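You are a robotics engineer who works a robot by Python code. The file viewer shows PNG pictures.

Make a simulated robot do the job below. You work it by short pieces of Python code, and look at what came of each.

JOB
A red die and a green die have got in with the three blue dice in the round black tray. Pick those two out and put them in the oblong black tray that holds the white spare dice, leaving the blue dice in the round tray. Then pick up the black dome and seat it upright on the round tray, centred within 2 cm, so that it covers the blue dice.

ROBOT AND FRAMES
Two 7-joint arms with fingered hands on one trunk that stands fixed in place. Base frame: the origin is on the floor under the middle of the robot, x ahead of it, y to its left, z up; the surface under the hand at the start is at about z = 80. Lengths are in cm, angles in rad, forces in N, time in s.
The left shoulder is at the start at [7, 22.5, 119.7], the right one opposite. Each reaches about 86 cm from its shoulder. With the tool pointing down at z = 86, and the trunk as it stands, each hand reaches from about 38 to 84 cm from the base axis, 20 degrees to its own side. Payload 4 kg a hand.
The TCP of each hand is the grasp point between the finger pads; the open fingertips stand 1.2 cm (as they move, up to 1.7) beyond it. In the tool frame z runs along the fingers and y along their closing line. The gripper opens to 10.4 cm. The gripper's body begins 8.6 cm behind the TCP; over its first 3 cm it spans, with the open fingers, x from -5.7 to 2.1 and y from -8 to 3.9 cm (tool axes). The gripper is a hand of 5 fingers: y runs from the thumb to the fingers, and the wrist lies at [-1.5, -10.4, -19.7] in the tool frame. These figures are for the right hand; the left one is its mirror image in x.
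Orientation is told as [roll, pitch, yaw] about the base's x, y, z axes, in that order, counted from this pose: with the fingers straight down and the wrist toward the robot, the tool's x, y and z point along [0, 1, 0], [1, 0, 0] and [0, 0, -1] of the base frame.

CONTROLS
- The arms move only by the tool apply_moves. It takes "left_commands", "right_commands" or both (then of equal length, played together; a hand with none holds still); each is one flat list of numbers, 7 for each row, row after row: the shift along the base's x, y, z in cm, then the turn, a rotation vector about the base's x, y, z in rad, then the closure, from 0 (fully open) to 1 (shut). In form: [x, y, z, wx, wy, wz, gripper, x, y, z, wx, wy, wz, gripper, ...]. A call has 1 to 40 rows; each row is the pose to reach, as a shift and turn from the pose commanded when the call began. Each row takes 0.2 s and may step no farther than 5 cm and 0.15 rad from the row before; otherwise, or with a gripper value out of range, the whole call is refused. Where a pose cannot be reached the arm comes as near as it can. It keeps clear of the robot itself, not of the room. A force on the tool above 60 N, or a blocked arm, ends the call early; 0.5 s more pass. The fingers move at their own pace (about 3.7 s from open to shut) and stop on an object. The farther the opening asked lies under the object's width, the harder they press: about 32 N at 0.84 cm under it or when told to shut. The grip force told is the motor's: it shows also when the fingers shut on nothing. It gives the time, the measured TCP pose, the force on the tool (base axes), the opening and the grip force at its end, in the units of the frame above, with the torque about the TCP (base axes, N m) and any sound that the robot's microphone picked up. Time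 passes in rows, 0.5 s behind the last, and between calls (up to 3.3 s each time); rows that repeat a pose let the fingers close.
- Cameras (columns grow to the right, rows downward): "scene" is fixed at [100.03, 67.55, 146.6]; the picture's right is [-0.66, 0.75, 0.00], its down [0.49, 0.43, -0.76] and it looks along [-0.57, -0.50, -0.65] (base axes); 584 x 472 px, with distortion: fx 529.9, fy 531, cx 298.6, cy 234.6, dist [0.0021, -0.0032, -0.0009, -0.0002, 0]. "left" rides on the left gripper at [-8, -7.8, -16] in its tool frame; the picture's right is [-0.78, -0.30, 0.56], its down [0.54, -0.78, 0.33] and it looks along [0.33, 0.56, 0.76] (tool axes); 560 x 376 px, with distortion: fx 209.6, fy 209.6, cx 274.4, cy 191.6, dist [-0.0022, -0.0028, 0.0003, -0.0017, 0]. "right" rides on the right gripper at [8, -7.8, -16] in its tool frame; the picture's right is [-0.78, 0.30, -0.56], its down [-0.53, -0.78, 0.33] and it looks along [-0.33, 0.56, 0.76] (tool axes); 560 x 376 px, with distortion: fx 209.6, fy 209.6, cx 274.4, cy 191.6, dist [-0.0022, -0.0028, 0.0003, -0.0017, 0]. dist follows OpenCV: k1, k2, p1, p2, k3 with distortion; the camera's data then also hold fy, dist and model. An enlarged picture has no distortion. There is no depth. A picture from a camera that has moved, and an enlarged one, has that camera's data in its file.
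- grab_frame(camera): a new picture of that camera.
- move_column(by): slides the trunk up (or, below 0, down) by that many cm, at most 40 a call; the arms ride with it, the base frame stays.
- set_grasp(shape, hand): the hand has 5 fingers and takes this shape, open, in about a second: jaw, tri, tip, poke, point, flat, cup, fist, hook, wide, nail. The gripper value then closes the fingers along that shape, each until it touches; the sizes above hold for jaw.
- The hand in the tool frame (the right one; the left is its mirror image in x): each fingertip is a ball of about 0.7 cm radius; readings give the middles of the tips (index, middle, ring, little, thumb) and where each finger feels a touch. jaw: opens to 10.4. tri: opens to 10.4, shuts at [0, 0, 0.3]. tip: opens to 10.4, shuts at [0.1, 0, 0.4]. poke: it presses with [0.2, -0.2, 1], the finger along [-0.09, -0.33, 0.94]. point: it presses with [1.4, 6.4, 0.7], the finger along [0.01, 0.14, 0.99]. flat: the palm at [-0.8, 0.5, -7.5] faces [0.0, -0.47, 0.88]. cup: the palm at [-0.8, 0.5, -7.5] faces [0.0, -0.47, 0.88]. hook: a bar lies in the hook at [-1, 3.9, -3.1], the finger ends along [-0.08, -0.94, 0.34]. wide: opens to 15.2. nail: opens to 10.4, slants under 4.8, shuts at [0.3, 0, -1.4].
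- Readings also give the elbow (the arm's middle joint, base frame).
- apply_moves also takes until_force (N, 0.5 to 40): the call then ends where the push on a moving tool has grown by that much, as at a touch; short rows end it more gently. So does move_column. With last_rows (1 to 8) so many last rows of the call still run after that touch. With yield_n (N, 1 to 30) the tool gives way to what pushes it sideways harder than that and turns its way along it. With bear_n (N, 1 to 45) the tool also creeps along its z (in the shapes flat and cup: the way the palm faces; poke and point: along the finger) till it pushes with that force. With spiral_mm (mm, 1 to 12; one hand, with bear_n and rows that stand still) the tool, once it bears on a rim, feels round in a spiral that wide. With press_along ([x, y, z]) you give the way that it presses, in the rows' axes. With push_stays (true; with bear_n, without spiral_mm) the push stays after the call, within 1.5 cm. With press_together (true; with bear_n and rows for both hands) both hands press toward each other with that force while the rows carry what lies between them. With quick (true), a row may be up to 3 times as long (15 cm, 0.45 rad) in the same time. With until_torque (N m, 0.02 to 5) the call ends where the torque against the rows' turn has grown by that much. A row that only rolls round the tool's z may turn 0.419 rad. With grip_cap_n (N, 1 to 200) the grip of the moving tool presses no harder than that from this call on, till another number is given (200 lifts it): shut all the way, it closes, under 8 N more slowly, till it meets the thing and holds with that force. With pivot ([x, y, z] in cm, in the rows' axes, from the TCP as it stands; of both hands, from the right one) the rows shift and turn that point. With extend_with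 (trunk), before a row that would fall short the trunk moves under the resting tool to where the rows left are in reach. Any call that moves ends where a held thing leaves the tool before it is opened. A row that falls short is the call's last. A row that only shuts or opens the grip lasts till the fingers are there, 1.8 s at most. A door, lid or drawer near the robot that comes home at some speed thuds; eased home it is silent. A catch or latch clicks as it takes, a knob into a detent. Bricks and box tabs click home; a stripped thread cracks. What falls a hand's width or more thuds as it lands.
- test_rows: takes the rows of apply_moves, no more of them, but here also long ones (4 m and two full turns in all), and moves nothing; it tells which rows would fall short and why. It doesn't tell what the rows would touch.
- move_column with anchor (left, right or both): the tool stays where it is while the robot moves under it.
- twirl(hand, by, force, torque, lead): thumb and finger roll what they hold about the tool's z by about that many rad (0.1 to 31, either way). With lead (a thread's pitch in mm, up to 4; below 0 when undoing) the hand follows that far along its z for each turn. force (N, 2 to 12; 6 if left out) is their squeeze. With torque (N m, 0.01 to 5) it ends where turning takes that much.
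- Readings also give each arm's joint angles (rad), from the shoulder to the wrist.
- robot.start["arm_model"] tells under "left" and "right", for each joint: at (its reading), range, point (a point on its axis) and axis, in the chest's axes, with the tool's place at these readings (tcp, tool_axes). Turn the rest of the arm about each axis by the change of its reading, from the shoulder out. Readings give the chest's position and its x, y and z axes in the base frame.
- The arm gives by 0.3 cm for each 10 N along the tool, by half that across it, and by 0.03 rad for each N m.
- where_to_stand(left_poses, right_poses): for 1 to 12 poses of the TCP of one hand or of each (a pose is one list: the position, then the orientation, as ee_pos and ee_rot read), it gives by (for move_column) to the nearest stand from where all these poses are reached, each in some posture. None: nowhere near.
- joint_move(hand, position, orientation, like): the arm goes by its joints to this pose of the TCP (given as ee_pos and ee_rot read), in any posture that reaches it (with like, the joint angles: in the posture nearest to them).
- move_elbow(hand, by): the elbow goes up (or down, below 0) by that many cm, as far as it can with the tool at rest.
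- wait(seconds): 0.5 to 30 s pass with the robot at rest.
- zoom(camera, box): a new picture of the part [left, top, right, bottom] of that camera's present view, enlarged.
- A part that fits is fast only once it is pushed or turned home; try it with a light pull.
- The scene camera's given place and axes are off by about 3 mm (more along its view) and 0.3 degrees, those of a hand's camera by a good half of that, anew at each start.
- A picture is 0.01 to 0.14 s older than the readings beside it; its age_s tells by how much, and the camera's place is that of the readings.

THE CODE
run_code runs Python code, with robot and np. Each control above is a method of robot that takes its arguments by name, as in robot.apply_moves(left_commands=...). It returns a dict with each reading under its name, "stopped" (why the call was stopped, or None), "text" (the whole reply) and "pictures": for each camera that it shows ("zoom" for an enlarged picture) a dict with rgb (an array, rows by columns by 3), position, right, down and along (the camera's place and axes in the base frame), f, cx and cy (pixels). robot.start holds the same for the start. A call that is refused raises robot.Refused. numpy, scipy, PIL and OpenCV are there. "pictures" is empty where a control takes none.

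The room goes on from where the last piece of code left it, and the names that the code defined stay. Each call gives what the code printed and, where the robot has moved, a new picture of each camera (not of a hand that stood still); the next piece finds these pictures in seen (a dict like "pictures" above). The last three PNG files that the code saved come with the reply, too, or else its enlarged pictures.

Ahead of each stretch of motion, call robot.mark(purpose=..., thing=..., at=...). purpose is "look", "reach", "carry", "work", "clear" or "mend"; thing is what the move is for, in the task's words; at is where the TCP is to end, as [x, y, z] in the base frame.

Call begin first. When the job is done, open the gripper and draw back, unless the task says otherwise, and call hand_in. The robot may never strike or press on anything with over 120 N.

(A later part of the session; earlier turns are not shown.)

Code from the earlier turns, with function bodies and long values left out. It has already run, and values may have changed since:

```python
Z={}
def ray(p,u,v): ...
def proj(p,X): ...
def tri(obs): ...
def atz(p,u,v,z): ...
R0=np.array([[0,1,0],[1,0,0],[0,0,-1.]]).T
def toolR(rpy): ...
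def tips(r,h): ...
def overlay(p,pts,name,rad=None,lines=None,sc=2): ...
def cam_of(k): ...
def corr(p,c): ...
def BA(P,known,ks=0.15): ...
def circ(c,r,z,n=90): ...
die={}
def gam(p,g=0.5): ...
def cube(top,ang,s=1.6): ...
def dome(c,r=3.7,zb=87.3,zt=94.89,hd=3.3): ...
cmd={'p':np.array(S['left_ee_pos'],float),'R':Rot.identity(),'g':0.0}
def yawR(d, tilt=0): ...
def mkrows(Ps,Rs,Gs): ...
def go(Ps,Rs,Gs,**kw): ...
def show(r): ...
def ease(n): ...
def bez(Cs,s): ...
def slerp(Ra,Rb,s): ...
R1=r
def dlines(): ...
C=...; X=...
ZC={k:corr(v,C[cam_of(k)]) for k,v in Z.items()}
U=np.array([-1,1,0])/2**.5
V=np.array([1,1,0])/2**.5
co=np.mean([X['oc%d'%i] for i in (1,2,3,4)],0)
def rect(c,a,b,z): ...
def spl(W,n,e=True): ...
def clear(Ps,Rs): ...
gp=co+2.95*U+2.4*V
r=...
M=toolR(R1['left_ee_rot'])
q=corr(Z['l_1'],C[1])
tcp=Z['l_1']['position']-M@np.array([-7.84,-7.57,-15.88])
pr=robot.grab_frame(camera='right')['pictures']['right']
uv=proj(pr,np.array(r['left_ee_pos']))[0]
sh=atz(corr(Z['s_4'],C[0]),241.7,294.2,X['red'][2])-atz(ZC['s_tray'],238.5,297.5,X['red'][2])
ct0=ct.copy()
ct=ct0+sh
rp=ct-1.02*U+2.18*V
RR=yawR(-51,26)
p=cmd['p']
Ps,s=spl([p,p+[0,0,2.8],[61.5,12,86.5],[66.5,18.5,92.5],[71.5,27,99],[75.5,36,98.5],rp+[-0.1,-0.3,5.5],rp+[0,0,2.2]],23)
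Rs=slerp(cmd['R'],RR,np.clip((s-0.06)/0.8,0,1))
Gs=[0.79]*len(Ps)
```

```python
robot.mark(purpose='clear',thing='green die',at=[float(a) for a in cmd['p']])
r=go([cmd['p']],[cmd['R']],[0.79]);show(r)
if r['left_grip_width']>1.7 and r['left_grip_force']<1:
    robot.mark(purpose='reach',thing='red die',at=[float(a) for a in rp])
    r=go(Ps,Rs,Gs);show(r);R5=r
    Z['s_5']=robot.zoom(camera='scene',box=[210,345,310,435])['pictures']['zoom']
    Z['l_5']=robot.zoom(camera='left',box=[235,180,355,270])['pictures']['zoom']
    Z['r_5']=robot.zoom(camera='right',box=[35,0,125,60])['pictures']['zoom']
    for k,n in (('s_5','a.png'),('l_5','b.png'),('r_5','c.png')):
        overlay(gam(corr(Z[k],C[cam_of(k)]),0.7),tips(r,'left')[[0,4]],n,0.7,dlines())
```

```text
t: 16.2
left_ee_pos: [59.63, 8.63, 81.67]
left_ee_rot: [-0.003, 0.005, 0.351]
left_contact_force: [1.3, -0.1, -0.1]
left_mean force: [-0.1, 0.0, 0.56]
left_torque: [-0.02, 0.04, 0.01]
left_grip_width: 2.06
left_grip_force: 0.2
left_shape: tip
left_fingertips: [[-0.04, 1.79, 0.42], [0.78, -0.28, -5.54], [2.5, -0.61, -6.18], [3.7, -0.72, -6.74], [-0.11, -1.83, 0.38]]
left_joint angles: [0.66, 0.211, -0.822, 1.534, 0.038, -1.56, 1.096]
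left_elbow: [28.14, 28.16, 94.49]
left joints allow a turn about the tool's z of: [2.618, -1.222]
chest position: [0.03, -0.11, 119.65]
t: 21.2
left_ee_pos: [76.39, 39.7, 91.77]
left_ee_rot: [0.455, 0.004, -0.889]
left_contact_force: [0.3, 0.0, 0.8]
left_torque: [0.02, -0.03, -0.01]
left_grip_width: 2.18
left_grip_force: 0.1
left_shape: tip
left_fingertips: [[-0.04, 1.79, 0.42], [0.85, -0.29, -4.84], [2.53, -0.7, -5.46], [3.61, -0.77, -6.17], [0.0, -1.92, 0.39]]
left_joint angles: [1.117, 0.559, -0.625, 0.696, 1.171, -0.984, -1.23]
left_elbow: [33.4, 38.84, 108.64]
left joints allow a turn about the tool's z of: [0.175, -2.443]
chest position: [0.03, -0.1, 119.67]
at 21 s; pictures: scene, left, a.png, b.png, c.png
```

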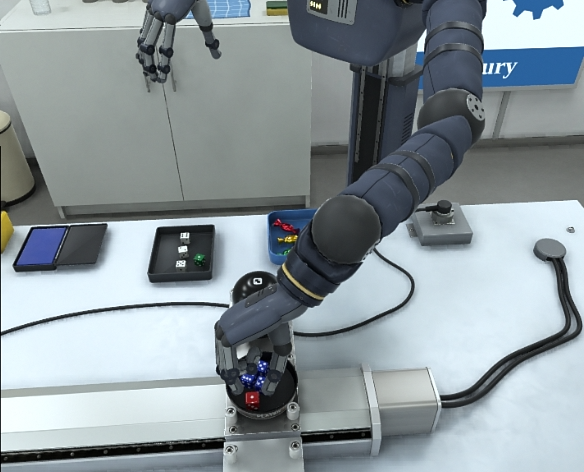

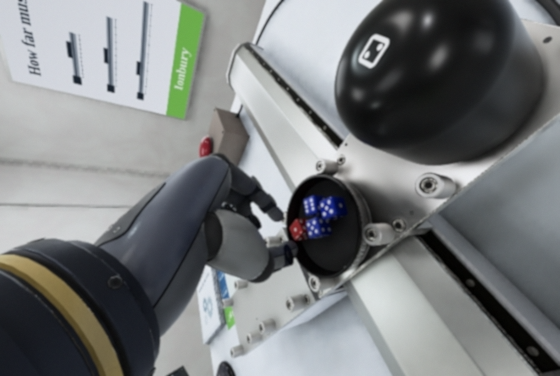

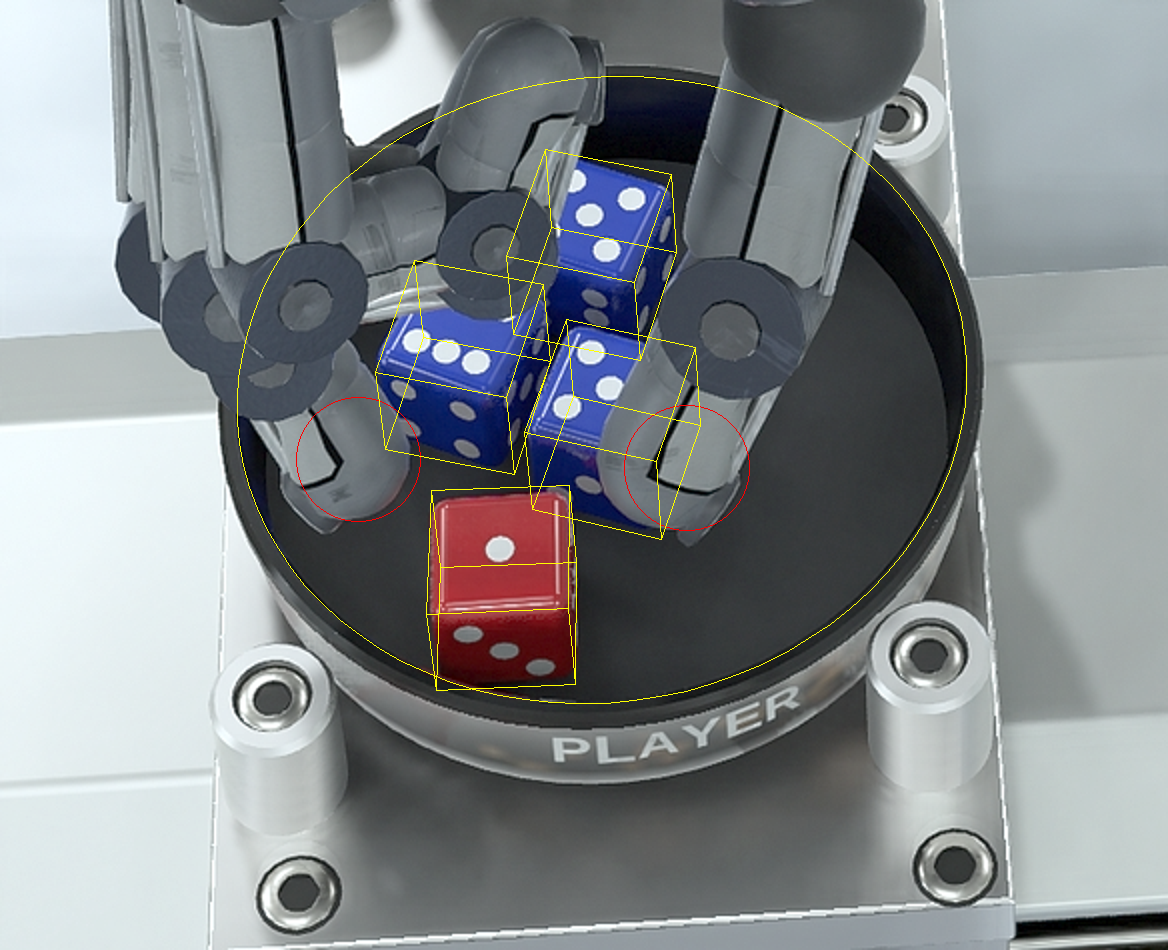

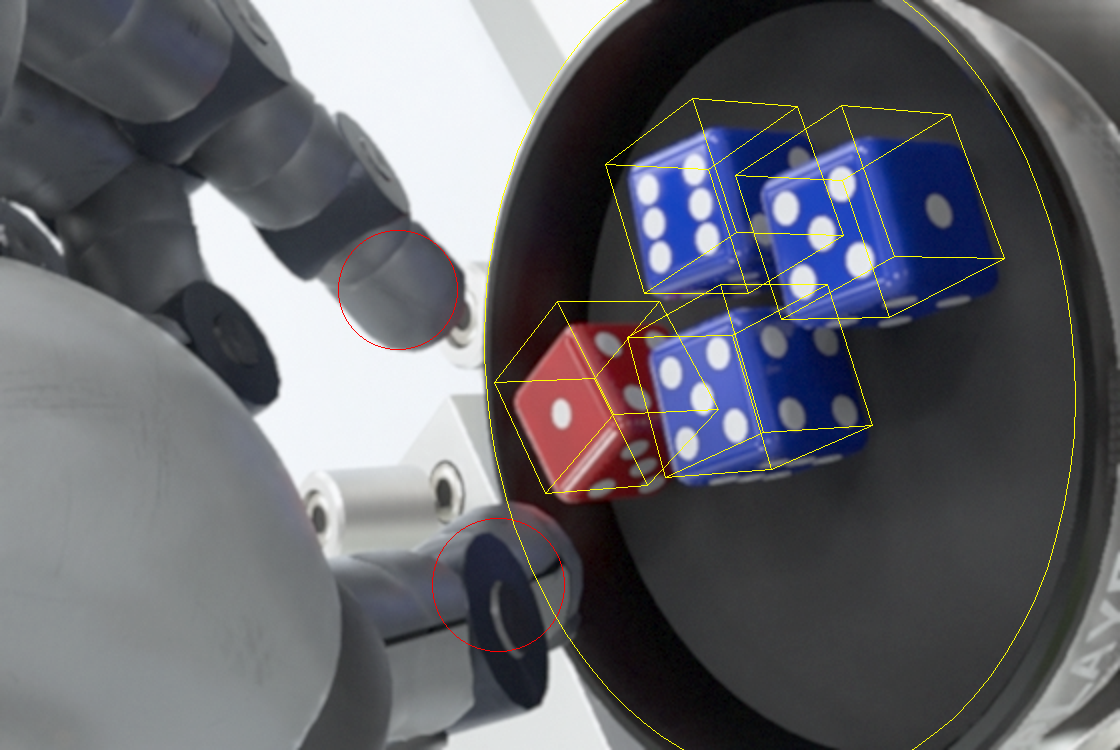

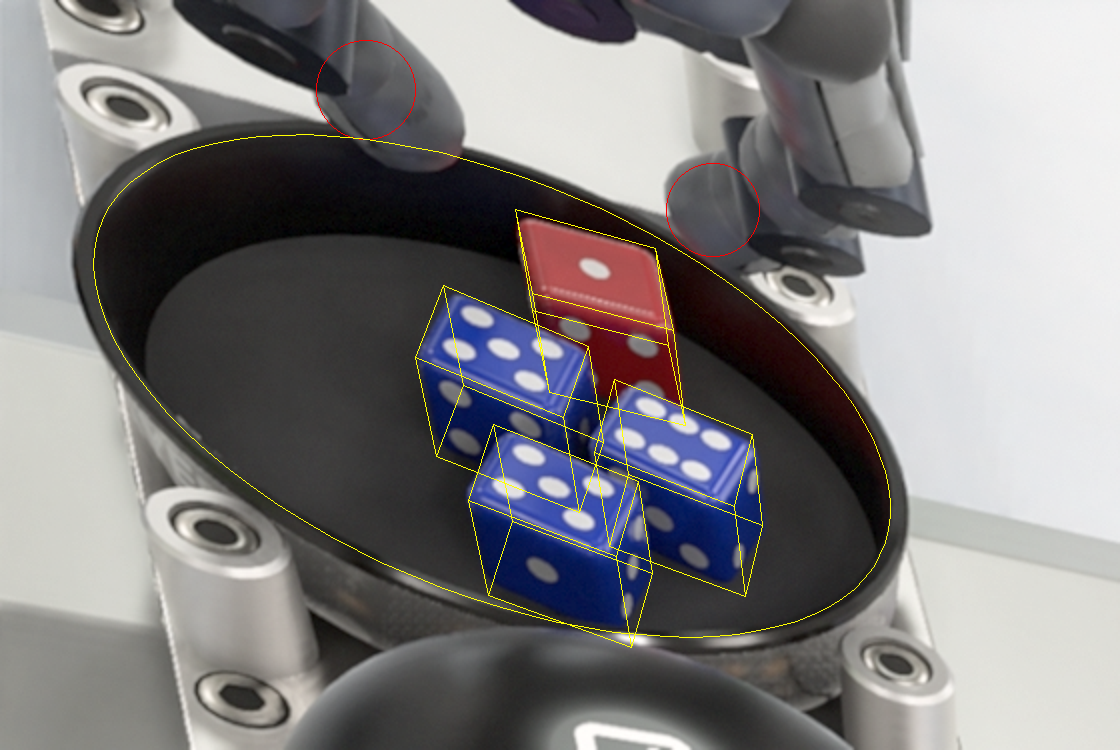

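```python
qs,qr=corr(Z['s_5'],C[0]),corr(Z['r_5'],C[2])
def uvz(Xx,c=None):
    c=ct if c is None else c
    return np.array([(Xx-c)@U,(Xx-c)@V,Xx[2]])
it,e1=tri([(qs,350/2,467/2),(qr,716/2,211/2)]);tt,e2=tri([(qs,664/2,478/2),(qr,412/2,121/2)])
print(uvz(it),e1,uvz(tt),e2,uvz(X['red']),[uvz(a) for a in tips(R5,'left')[[0,4]]])
for nm,u,v,z in [('i nail out',281,485,it[2]),('i nail tip',330,533,it[2]-0.5),('i pad',409,450,it[2]),('t pad',600,450,tt[2]),('i back',255,425,it[2]+0.6)]:
    a=uvz(atz(qs,u/2,v/2,z));print(nm,a,np.hypot(a[0],a[1]))
```

```text
[-2.77  2.27 91.32] [0.02, 0.02] [ 0.64  2.57 91.18] [0.09, 0.09] [-1.22  2.41 89.72] [array([-2.7 ,  2.21, 91.37]), array([ 0.99,  2.62, 91.43])]
i nail out [-3.56  2.45 91.32] 4.323169085480111
i nail tip [-3.05  2.78 90.82] 4.123843676038923
i pad [-2.13  2.1  91.32] 2.9902752169865967
t pad [ 0.02  2.16 91.18] 2.158410181248592
i back [-3.81  2.05 91.92] 4.329584468187486
at 21 s; pictures: none, as the robot has not moved
```

```python
tg=rp-0.15*V+0.02*U;tg[2]=89.6;s=ease(6)
Ps=bez([cmd['p'],tg+[0,0,1.5],tg+[0,0,0.7],tg],s)
r=go(Ps,[cmd['R']]*6,[0.79]*6,until_force=4);show(r)
if r['stopped'] is None:
    r=go([tg],[cmd['R']],[1],grip_cap_n=10);show(r)
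R6=r
Z['s_6']=robot.zoom(camera='scene',box=[210,345,310,435])['pictures']['zoom']
Z['l_6']=robot.zoom(camera='left',box=[235,180,355,270])['pictures']['zoom']
Z['r_6']=robot.zoom(camera='right',box=[35,0,125,60])['pictures']['zoom']
```

```text
t: 22.9
left_ee_pos: [76.34, 39.51, 89.65]
left_ee_rot: [0.455, 0.004, -0.889]
left_contact_force: [1.3, 0.4, 0.0]
left_torque: [0.0, 0.01, 0.01]
left_grip_width: 2.21
left_grip_force: 0.1
left_shape: tip
left_fingertips: [[0.01, 1.86, 0.39], [0.85, -0.29, -4.84], [2.53, -0.7, -5.46], [3.61, -0.77, -6.17], [0.0, -1.92, 0.39]]
left_joint angles: [1.089, 0.545, -0.618, 0.672, 1.176, -0.949, -1.258]
left_elbow: [33.17, 38.45, 107.64]
left joints allow a turn about the tool's z of: [0.175, -2.443]
chest position: [0.03, -0.09, 119.67]
t: 24.2
left_ee_pos: [76.36, 39.47, 89.69]
left_ee_rot: [0.455, 0.004, -0.889]
left_contact_force: [0.3, -0.6, 0.0]
left_mean force: [-0.11, 0.12, 0.04]
left_torque: [0.01, 0.05, -0.03]
left_grip_width: 1.09
left_grip_force: 10.1
left_shape: tip
left_fingertips: [[-0.04, 1.29, 0.45], [0.94, -0.3, -5.27], [2.44, -0.69, -5.99], [3.57, -0.74, -6.56], [-0.04, -1.38, 0.26]]
left_touch: [[-0.1, 0.82, 0.35], -, -, -, [0.0, -0.81, 0.33]]
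left_joint angles: [1.091, 0.545, -0.618, 0.672, 1.176, -0.949, -1.258]
left_elbow: [33.17, 38.45, 107.64]
left joints allow a turn about the tool's z of: [0.175, -2.443]
chest position: [0.03, -0.1, 119.67]
at 24 s; pictures: scene, left, 078_zoom.png, 079_zoom.png, 080_zoom.png
```

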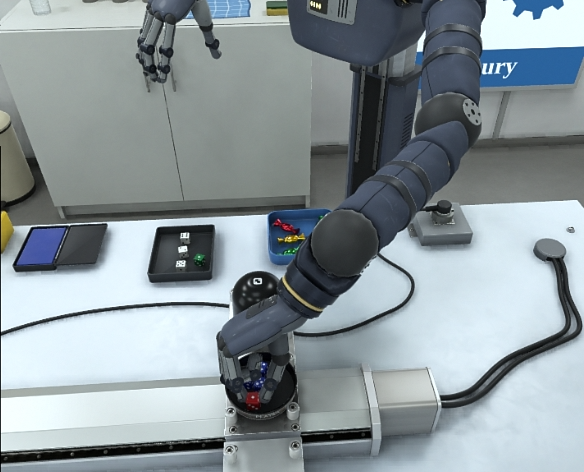

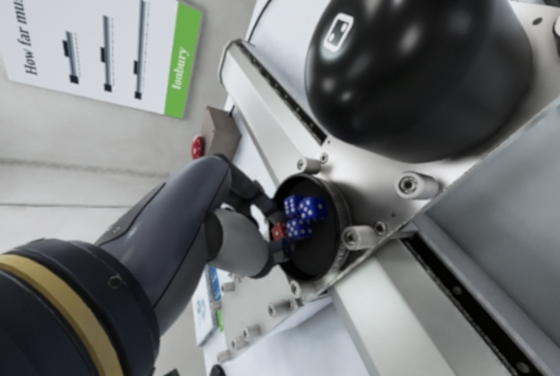

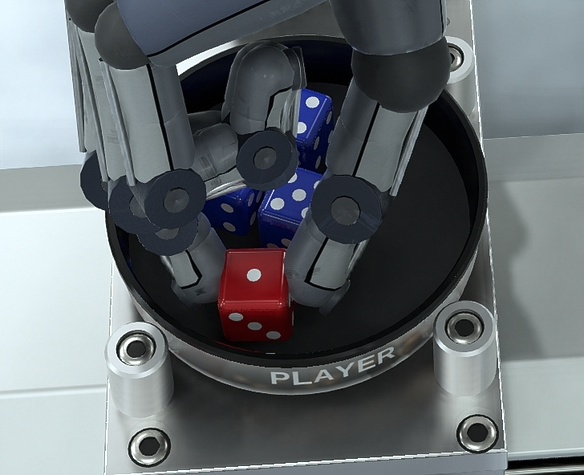

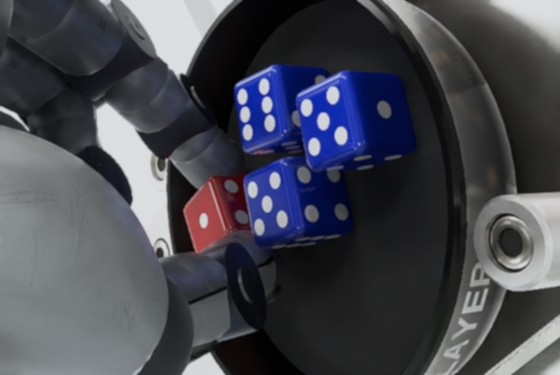

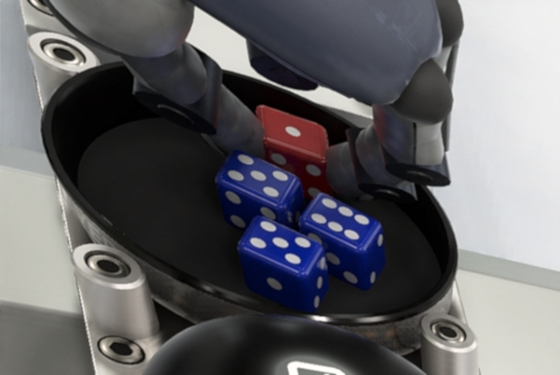

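```python
dp=co+2.68*U-3.05*V;dp[2]=82.45;print(dp);RD=yawR(3,26)
p=cmd['p']
Ps,s=spl([p,p+[0,0,3.5],[76,35,96],[73.5,27,95.8],[68.5,18.5,91.5],[62.5,11.5,85.6],[58,6.6,84.5],dp+[0.15,0.2,1.1],dp],25)
Rs=[yawR(-51+54*a,26) for a in np.clip((s-0.1)/0.78,0,1)];Gs=[1]*len(Ps)
print(np.c_[Ps,clear(Ps,Rs)])
print(robot.test_rows(left_commands=mkrows(Ps,Rs,Gs))['text'])
```

```text
[56.09  4.52 82.45]
[[76.3  39.48 89.87 33.83  5.3 ]
 [76.3  39.48 90.64 33.62  5.76]
 [76.3  39.48 91.77 33.34  6.48]
 [76.3  39.48 93.03 33.07  7.33]
 [76.27 38.77 94.33 32.06  7.85]
 [76.14 36.72 95.59 29.1   7.47]
 [75.93 34.43 96.   25.96  6.28]
 [75.37 32.03 95.97 22.68  4.99]
 [74.46 29.4  95.9  19.12  3.6 ]
 [73.42 26.81 95.79 15.61  2.94]
 [72.24 24.37 95.16 12.43  2.91]
 [70.86 22.   93.88  9.8   3.55]
 [69.37 19.74 92.34  8.02  5.04]
 [67.88 17.66 90.88  5.91  7.05]
 [66.37 15.8  89.12  4.89  8.65]
 [64.84 14.08 87.36  3.81  9.48]
 [63.31 12.4  86.03  3.27 10.78]
 [61.79 10.7  85.36  3.11 12.42]
 [60.25  9.03 85.04  3.45 14.19]
 [58.85  7.52 84.75  4.   15.91]
 [57.66  6.24 84.39  3.86 17.45]
 [56.6   5.12 83.94  4.1  18.82]
 [56.19  4.66 83.4   4.61 19.38]
 [56.1   4.54 82.72  5.25 19.53]
 [56.09  4.52 82.45  5.5  19.55]]
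every row is in reach
left fingertips at the last pose, as now bent (base frame): [[57.3, 4.7, 82.1], [55.9, 3.0, 87.6], [55.4, 4.0, 88.9], [55.4, 4.8, 90.0], [54.7, 4.6, 82.2]]
at 24 s; pictures: scene
```

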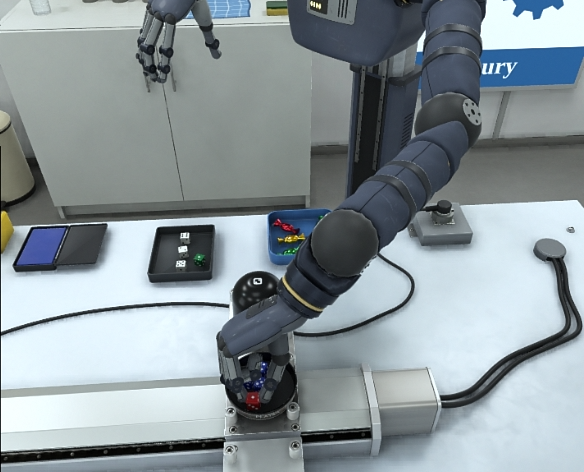

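```python
robot.mark(purpose='carry',thing='red die',at=[float(dp[0]),float(dp[1]),81.8])
r=go(Ps,Rs,Gs);show(r)
if r['stopped'] is None and r['left_grip_width']>0.8 and np.linalg.norm(np.array(r['left_ee_pos'])-dp)<0.35:
    Ps=[np.r_[dp[:2],z] for z in (82.2,82.0,81.82,81.68,81.58)]
    r=go(Ps,[cmd['R']]*5,[1]*5,until_force=2);show(r)
R7=r
Z['l_7']=robot.zoom(camera='left',box=[225,170,355,270])['pictures']['zoom']
Z['s_7']=robot.zoom(camera='scene',box=[140,205,245,295])['pictures']['zoom']
```

```text
t: 29.7
left_ee_pos: [56.06, 4.56, 82.48]
left_ee_rot: [0.454, -0.001, 0.053]
left_contact_force: [0.4, -0.3, 0.1]
left_torque: [-0.01, 0.0, 0.03]
left_grip_width: 1.16
left_grip_force: 9.9
left_shape: tip
left_fingertips: [[-0.04, 1.29, 0.45], [0.9, -0.25, -5.9], [2.48, -0.41, -6.65], [3.7, -0.47, -7.1], [-0.12, -1.4, 0.29]]
left_touch: [[-0.14, 0.73, 0.45], -, -, -, [0.0, -0.77, 0.31]]
left_joint angles: [0.75, 0.07, -1.07, 1.456, -0.099, -1.768, 0.808]
left_elbow: [29.98, 23.17, 95.99]
left joints allow a turn about the tool's z of: [2.269, -0.698]
chest position: [-0.07, -0.08, 119.75]
t: 31.2
left_ee_pos: [56.12, 4.46, 81.85]
left_ee_rot: [0.452, 0.0, 0.053]
left_contact_force: [-0.4, 1.9, 1.0]
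left_torque: [0.01, -0.02, 0.0]
left_grip_width: 1.17
left_grip_force: 10.0
left_shape: tip
left_fingertips: [[-0.04, 1.29, 0.45], [0.9, -0.25, -5.9], [2.48, -0.41, -6.65], [3.7, -0.47, -7.1], [-0.12, -1.4, 0.29]]
left_touch: [[-0.1, 0.82, 0.38], -, -, -, [-0.04, -0.8, 0.3]]
left_joint angles: [0.744, 0.068, -1.072, 1.445, -0.103, -1.756, 0.813]
left_elbow: [30.27, 22.96, 96.02]
left joints allow a turn about the tool's z of: [2.269, -0.698]
chest position: [-0.1, -0.08, 119.74]
stopped in row 5 (left hand): the force on the tool changed by as much as was asked; the commanded pose now lies on the row's line, as far along as the tool got
at 31 s; pictures: scene, left, 086_zoom.png, 087_zoom.png
```

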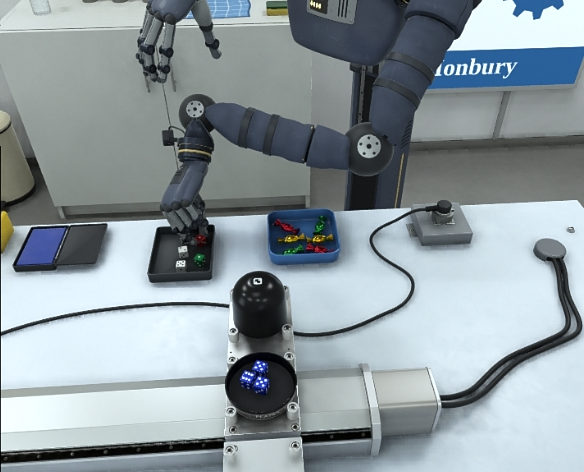

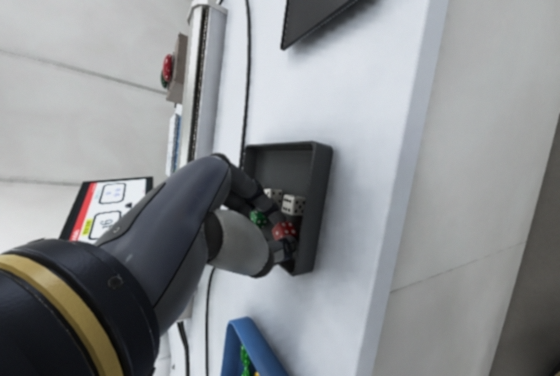

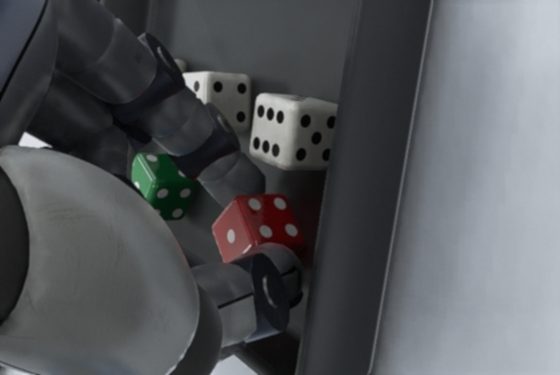

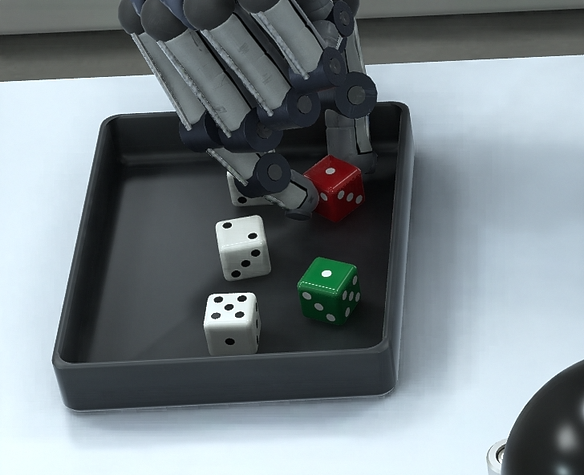

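```python
cmd.update(p=np.r_[dp[:2],81.82],R=RD)
RG=yawR(20);MG=RG.as_matrix()@R0
cd=X['dometop'].copy()
dg=cd-0.45*MG[:,0];dg[2]=91.2;print(dg)
p=cmd['p'];hov=np.r_[dg[:2],97.6]
Ps,s=spl([p,p+[0,0.05,2.3],[57.3,8,85.6],[60,14.5,89],[62.5,20.5,95],[64.8,26,98.3],hov],19)
Rs=[yawR(3+17*b,26*(1-a)) for a,b in zip(np.clip((s-0.08)/0.55,0,1),np.clip((s-0.45)/0.55,0,1))]
Gs=list(0.79*(1-np.clip((np.arange(1,20)-5)/14,0,1)))
print(np.c_[Ps,clear(Ps,Rs),Gs])
print(robot.test_rows(left_commands=mkrows(Ps,Rs,Gs))['text'])
Z['s_8']=robot.zoom(camera='scene',box=[210,335,315,435])['pictures']['zoom']
die.pop('red')
overlay(gam(corr(Z['s_8'],C[0]),0.6),[],'a.png',0.7,dlines()+[circ(ct,4.1,88.12),circ(ct,4.5,89.4)])
```

```text
[65.89 29.77 91.2 ]
[[56.09  4.52 82.15  5.78 19.55  0.79]
 [56.09  4.53 83.04  4.95 19.54  0.79]
 [56.09  4.57 84.09  3.98 19.51  0.79]
 [56.39  5.46 84.81  2.85 18.4   0.79]
 [57.14  7.57 85.43  2.15 15.88  0.79]
 [57.89  9.49 86.29  2.48 13.55  0.73]
 [58.74 11.53 87.27  4.09 11.09  0.68]
 [59.63 13.61 88.41  4.34  8.68  0.62]
 [60.44 15.56 89.87  4.2   6.66  0.56]
 [61.17 17.32 91.75  4.    5.36  0.51]
 [61.89 19.04 93.67  5.35  4.76  0.45]
 [62.64 20.84 95.26  6.97  4.85  0.4 ]
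 [63.46 22.68 96.79  8.83  4.06  0.34]
 [64.22 24.47 97.93 10.74  3.35  0.28]
 [64.84 26.12 98.3  12.35  2.54  0.23]
 [65.3  27.58 98.2  13.83  1.73  0.17]
 [65.63 28.74 97.96 15.02  1.13  0.11]
 [65.83 29.5  97.71 15.78  0.75  0.06]
 [65.89 29.77 97.6  16.04  0.62  0.  ]]
every row is in reach
left fingertips at the last pose, as now bent (base frame): [[67.0, 30.1, 97.3], [65.4, 30.6, 103.6], [64.7, 32.0, 104.3], [64.1, 33.1, 104.8], [64.6, 29.2, 97.4]]
at 31 s; pictures: scene, a.png
```

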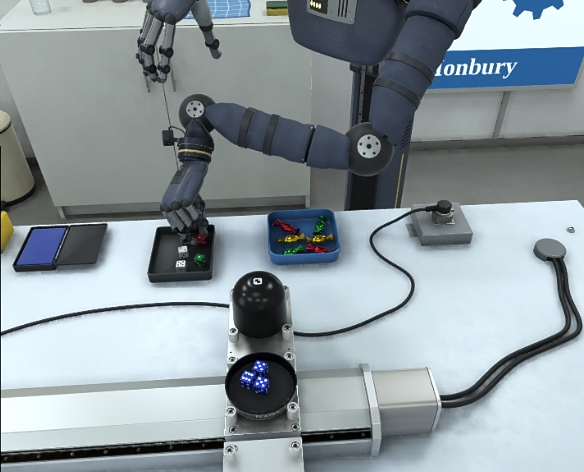

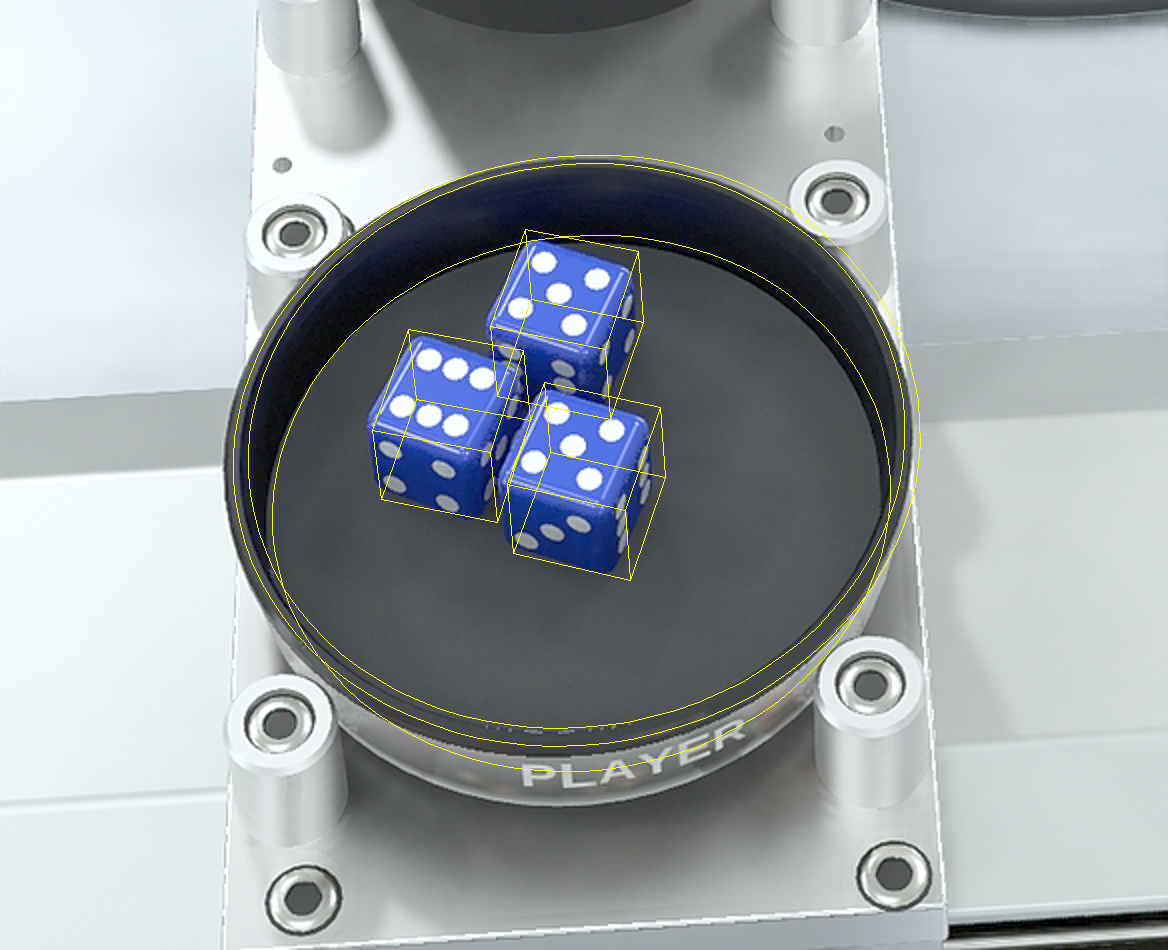

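```python
sh2=atz(corr(Z['s_8'],C[0]),279.2,146.2,X['b5a'][2])-atz(ZC['s_tray'],279.5,147.5,X['b5a'][2]);print(sh2)
ct=ct0+sh2
for k in ('b5a','b5b','b6'):X[k]=X[k]-sh+sh2
hov=np.r_[dg[:2],97.9]
Ps,s=spl([p,p+[0,0.05,2.1],[57.3,8,84.8],[59.8,14.5,87.8],[62.5,20.5,95],[64.8,26,98.5],hov],19)
Rs=[yawR(3+17*b,26*(1-a)) for a,b in zip(np.clip((s-0.2)/0.55,0,1),np.clip((s-0.45)/0.55,0,1))]
cl=clear(Ps,Rs);print(cl.min(0))
t=robot.test_rows(left_commands=mkrows(Ps,Rs,Gs))['text'];print(t)
assert t.startswith('every') and cl[:,0].min()>2.8
robot.mark(purpose='clear',thing='red die',at=[float(a) for a in cmd['p']])
r=go([cmd['p']],[cmd['R']],[0.79]);show(r)
if r['left_grip_width']>1.7 and r['left_grip_force']<1:
    robot.mark(purpose='reach',thing='black dome',at=[float(a) for a in dg])
    r=go(Ps,Rs,Gs);show(r)
    if r['stopped'] is None:
        r=robot.set_grasp(shape='jaw',hand='left');show(r)
R9=r
Z['s_9']=robot.zoom(camera='scene',box=[190,235,330,365])['pictures']['zoom']
Z['l_9']=robot.zoom(camera='left',box=[200,150,410,320])['pictures']['zoom']
Z['s_9b']=robot.zoom(camera='scene',box=[130,205,235,295])['pictures']['zoom']
```

```text
[-0.02 -0.04  0.  ]
[3.13 0.92]
every row is in reach
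left fingertips at the last pose, as now bent (base frame): [[67.0, 30.1, 97.6], [65.4, 30.6, 103.9], [64.7, 32.0, 104.6], [64.1, 33.1, 105.1], [64.6, 29.2, 97.7]]
t: 32.7
left_ee_pos: [56.14, 4.47, 81.8]
left_ee_rot: [0.452, 0.0, 0.053]
left_contact_force: [0.9, -0.1, -0.9]
left_mean force: [0.08, 0.03, 0.33]
left_torque: [-0.04, 0.02, 0.01]
left_grip_width: 2.03
left_grip_force: 0.1
left_shape: tip
left_fingertips: [[0.01, 1.86, 0.41], [1.0, -0.41, -4.91], [2.49, -0.57, -5.76], [3.56, -0.78, -6.22], [-0.08, -1.88, 0.3]]
left_joint angles: [0.744, 0.068, -1.072, 1.443, -0.105, -1.754, 0.813]
left_elbow: [30.27, 22.96, 96.02]
left joints allow a turn about the tool's z of: [2.269, -0.698]
chest position: [-0.08, -0.08, 119.75]
t: 37.0
left_ee_pos: [65.88, 29.75, 98.06]
left_ee_rot: [-0.003, -0.005, 0.346]
left_contact_force: [0.9, -0.2, 0.3]
left_torque: [0.0, 0.01, 0.02]
left_grip_width: 10.36
left_grip_force: 0.1
left_shape: tip
left_fingertips: [[0.07, 5.83, 0.21], [0.91, -0.42, -4.69], [2.46, -0.64, -5.55], [3.75, -0.77, -6.21], [0.04, -6.06, 0.09]]
left_joint angles: [0.871, 0.515, -0.452, 1.536, 0.377, -1.632, 0.648]
left_elbow: [30.77, 38.12, 102.51]
left joints allow a turn about the tool's z of: [1.92, -0.873]
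chest position: [0.09, 0.06, 119.84]
t: 37.9
left_ee_pos: [65.88, 29.7, 98.03]
left_ee_rot: [-0.003, -0.003, 0.346]
left_contact_force: [0.0, 0.2, -0.7]
left_torque: [0.02, 0.0, 0.0]
left_grip_width: 10.24
left_grip_force: 0.1
left_shape: jaw
left_fingertips: [[-0.57, 5.84, 0.37], [1.11, 5.49, 0.42], [2.83, 5.02, 0.18], [4.44, 4.77, -1.49], [-0.01, -6.02, 0.19]]
left_joint angles: [0.871, 0.513, -0.452, 1.536, 0.375, -1.632, 0.648]
left_elbow: [30.55, 38.28, 102.59]
chest position: [0.09, 0.06, 119.83]
at 38 s; pictures: scene, left, 096_zoom.png, 097_zoom.png, 098_zoom.png
```

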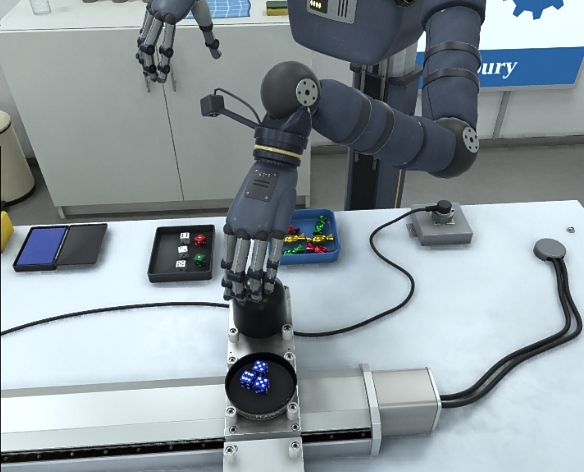

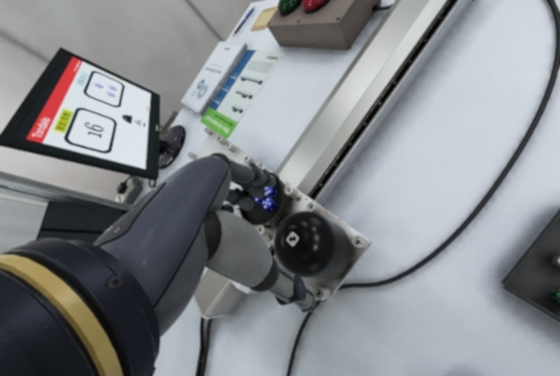

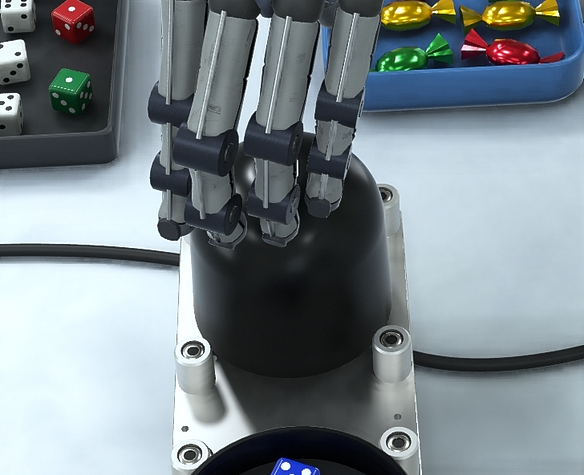

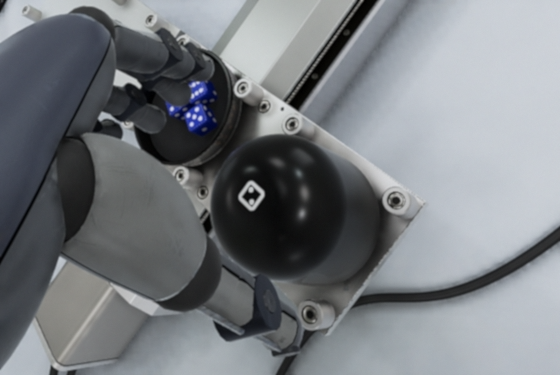

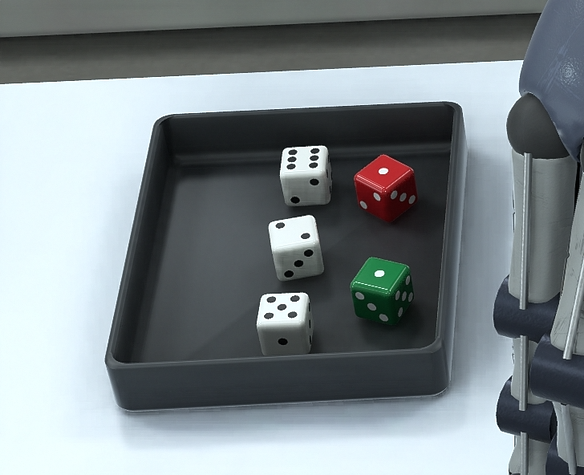

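```python
print(atz(corr(Z['l_9'],C[1]),251.5,195,cd[2]),cd)
dg[2]=91.25
s=ease(8);Ps=bez([cmd['p'],dg],s)
r=go(Ps,[RG]*8,[0]*8,until_force=5);show(r)
if r['stopped'] is None:
    r=go([dg],[RG],[0.42],grip_cap_n=14);show(r)
R10=r
Z['s_10']=robot.zoom(camera='scene',box=[200,255,320,365])['pictures']['zoom']
Z['l_10']=robot.zoom(camera='left',box=[190,150,400,320])['pictures']['zoom']
Z['r_10']=robot.zoom(camera='right',box=[25,25,150,125])['pictures']['zoom']
```

```text
[65.76 30.06 94.84] [65.74 30.19 94.84]
t: 41.2
left_ee_pos: [65.92, 29.74, 91.27]
left_ee_rot: [-0.003, -0.005, 0.346]
left_contact_force: [-0.9, 0.9, -0.2]
left_torque: [-0.01, 0.01, 0.01]
left_grip_width: 10.33
left_grip_force: 0.1
left_shape: jaw
left_fingertips: [[-0.57, 5.84, 0.37], [1.12, 5.96, 0.38], [2.64, 5.99, 0.05], [4.26, 5.66, -1.85], [-0.01, -6.02, 0.19]]
left_joint angles: [0.754, 0.506, -0.466, 1.499, 0.326, -1.489, 0.674]
left_elbow: [28.46, 37.56, 99.85]
left joints allow a turn about the tool's z of: [1.92, -1.745]
chest position: [0.09, 0.06, 119.84]
t: 42.6
left_ee_pos: [65.93, 29.74, 91.24]
left_ee_rot: [-0.003, -0.003, 0.346]
left_contact_force: [-0.1, 0.2, 0.5]
left_mean force: [0.11, -0.11, 0.09]
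left_torque: [0.0, 0.0, -0.02]
left_grip_width: 6.61
left_grip_force: 14.0
left_shape: jaw
left_fingertips: [[-0.55, 4.16, 0.38], [1.16, 4.43, 0.43], [2.73, 3.75, 0.07], [4.3, 3.94, -1.2], [-0.12, -4.11, 0.27]]
left_touch: [[-0.47, 3.66, 0.45], [0.95, 3.96, 0.44], [2.38, 3.41, 0.14], -, [0.04, -3.54, 0.29]]
left_joint angles: [0.754, 0.506, -0.466, 1.499, 0.326, -1.489, 0.674]
left_elbow: [28.46, 37.56, 99.85]
left joints allow a turn about the tool's z of: [1.92, -1.745]
chest position: [0.1, 0.06, 119.83]
at 43 s; pictures: scene, left, 102_zoom.png, 103_zoom.png, 104_zoom.png
```

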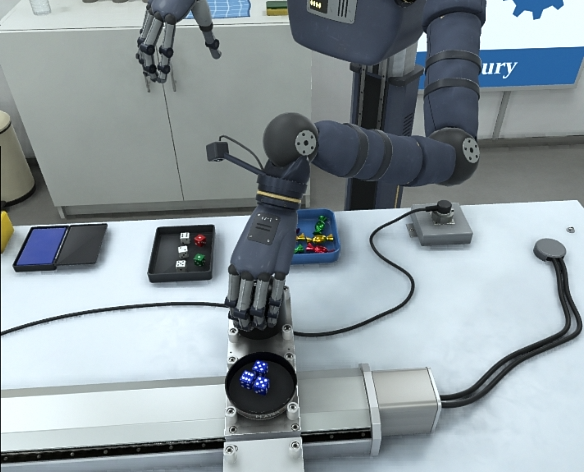

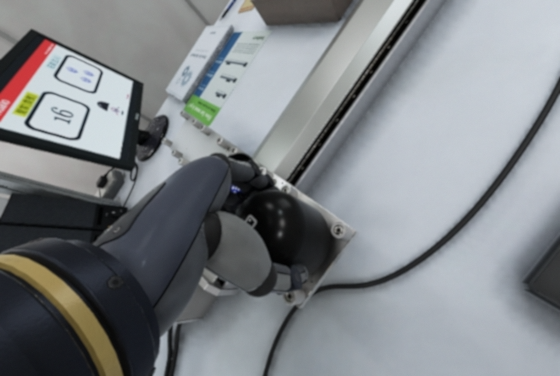

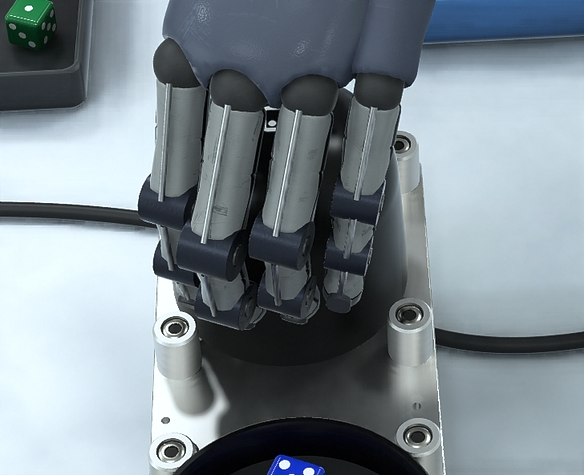

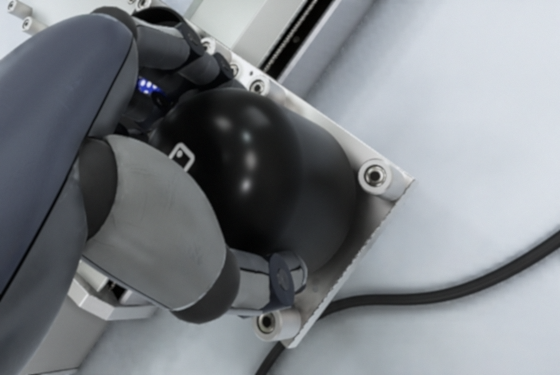

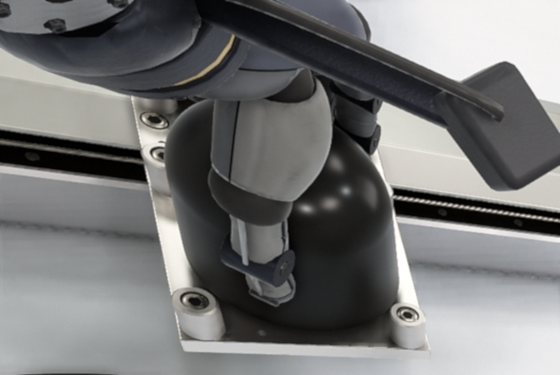

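```python
dsh=atz(corr(Z['s_10'],C[0]),272,123.5,cd[2])-atz(ZC['s_dome'],275.2,118,cd[2]);print(dsh)
cd1=cd+dsh
off=np.r_[(dg-cd1)[:2],0]
de=ct+off;de[2]=94.2;print(de)
robot.mark(purpose='carry',thing='black dome',at=[float(de[0]),float(de[1]),92.0])
Ps,s=spl([dg,dg+[0,0,2.8],dg+1.5*V+[0,0,4.4],(dg+de)/2*[1,1,0]+[0,0,96.0],de-1.2*V+[0,0,1.3],de],16)
print(Ps)
r=go(Ps,[RG]*16,[0.42]*16);show(r);R11=r
Z['s_11']=robot.zoom(camera='scene',box=[200,315,325,435])['pictures']['zoom']
Z['l_11']=robot.zoom(camera='left',box=[200,165,380,305])['pictures']['zoom']
Z['r_11']=robot.zoom(camera='right',box=[20,0,130,74])['pictures']['zoom']
def domeL(c,zb):
    return [circ(c,3.9,zb)]
L=domeL(ct,87.5+de[2]-dg[2])+[circ(ct,4.5,89.4)]
for k,n in (('s_11','a.png'),('l_11','b.png'),('r_11','c.png')):
    overlay(gam(corr(Z[k],C[cam_of(k)]),0.5),[np.r_[ct[:2],cd[2]+de[2]-dg[2]]],n,None,L)
```

```text
[0.24 0.09 0.  ]
[74.17 38.2  94.2 ]
[[65.89 29.77 91.45]
 [65.89 29.77 92.01]
 [65.89 29.77 92.83]
 [65.89 29.77 93.78]
 [66.16 30.03 94.86]
 [66.98 30.86 95.66]
 [67.9  31.79 95.84]
 [68.98 32.9  95.96]
 [70.05 34.01 96.  ]
 [71.1  35.08 95.95]
 [72.09 36.09 95.82]
 [72.9  36.93 95.64]
 [73.49 37.52 95.4 ]
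 [73.87 37.91 94.83]
 [74.1  38.13 94.36]
 [74.17 38.2  94.2 ]]
t: 46.1
left_ee_pos: [74.32, 38.28, 94.12]
left_ee_rot: [-0.003, -0.003, 0.346]
left_contact_force: [0.7, 0.5, -1.5]
left_torque: [0.02, 0.02, 0.01]
left_grip_width: 6.61
left_grip_force: 14.1
left_shape: jaw
left_fingertips: [[-0.55, 4.27, 0.37], [1.16, 4.36, 0.41], [2.73, 3.75, 0.07], [4.3, 3.94, -1.2], [0.0, -3.99, 0.27]]
left_touch: [[-0.48, 3.67, 0.44], [0.99, 3.92, 0.36], [2.47, 3.46, 0.1], -, [0.07, -3.49, 0.24]]
left_joint angles: [1.038, 0.464, -0.438, 0.956, 0.394, -1.272, 0.4]
left_elbow: [33.8, 36.53, 106.54]
left joints allow a turn about the tool's z of: [0.873, -0.873]
chest position: [0.1, 0.07, 119.83]
at 46 s; pictures: scene, left, a.png, b.png, c.png
```

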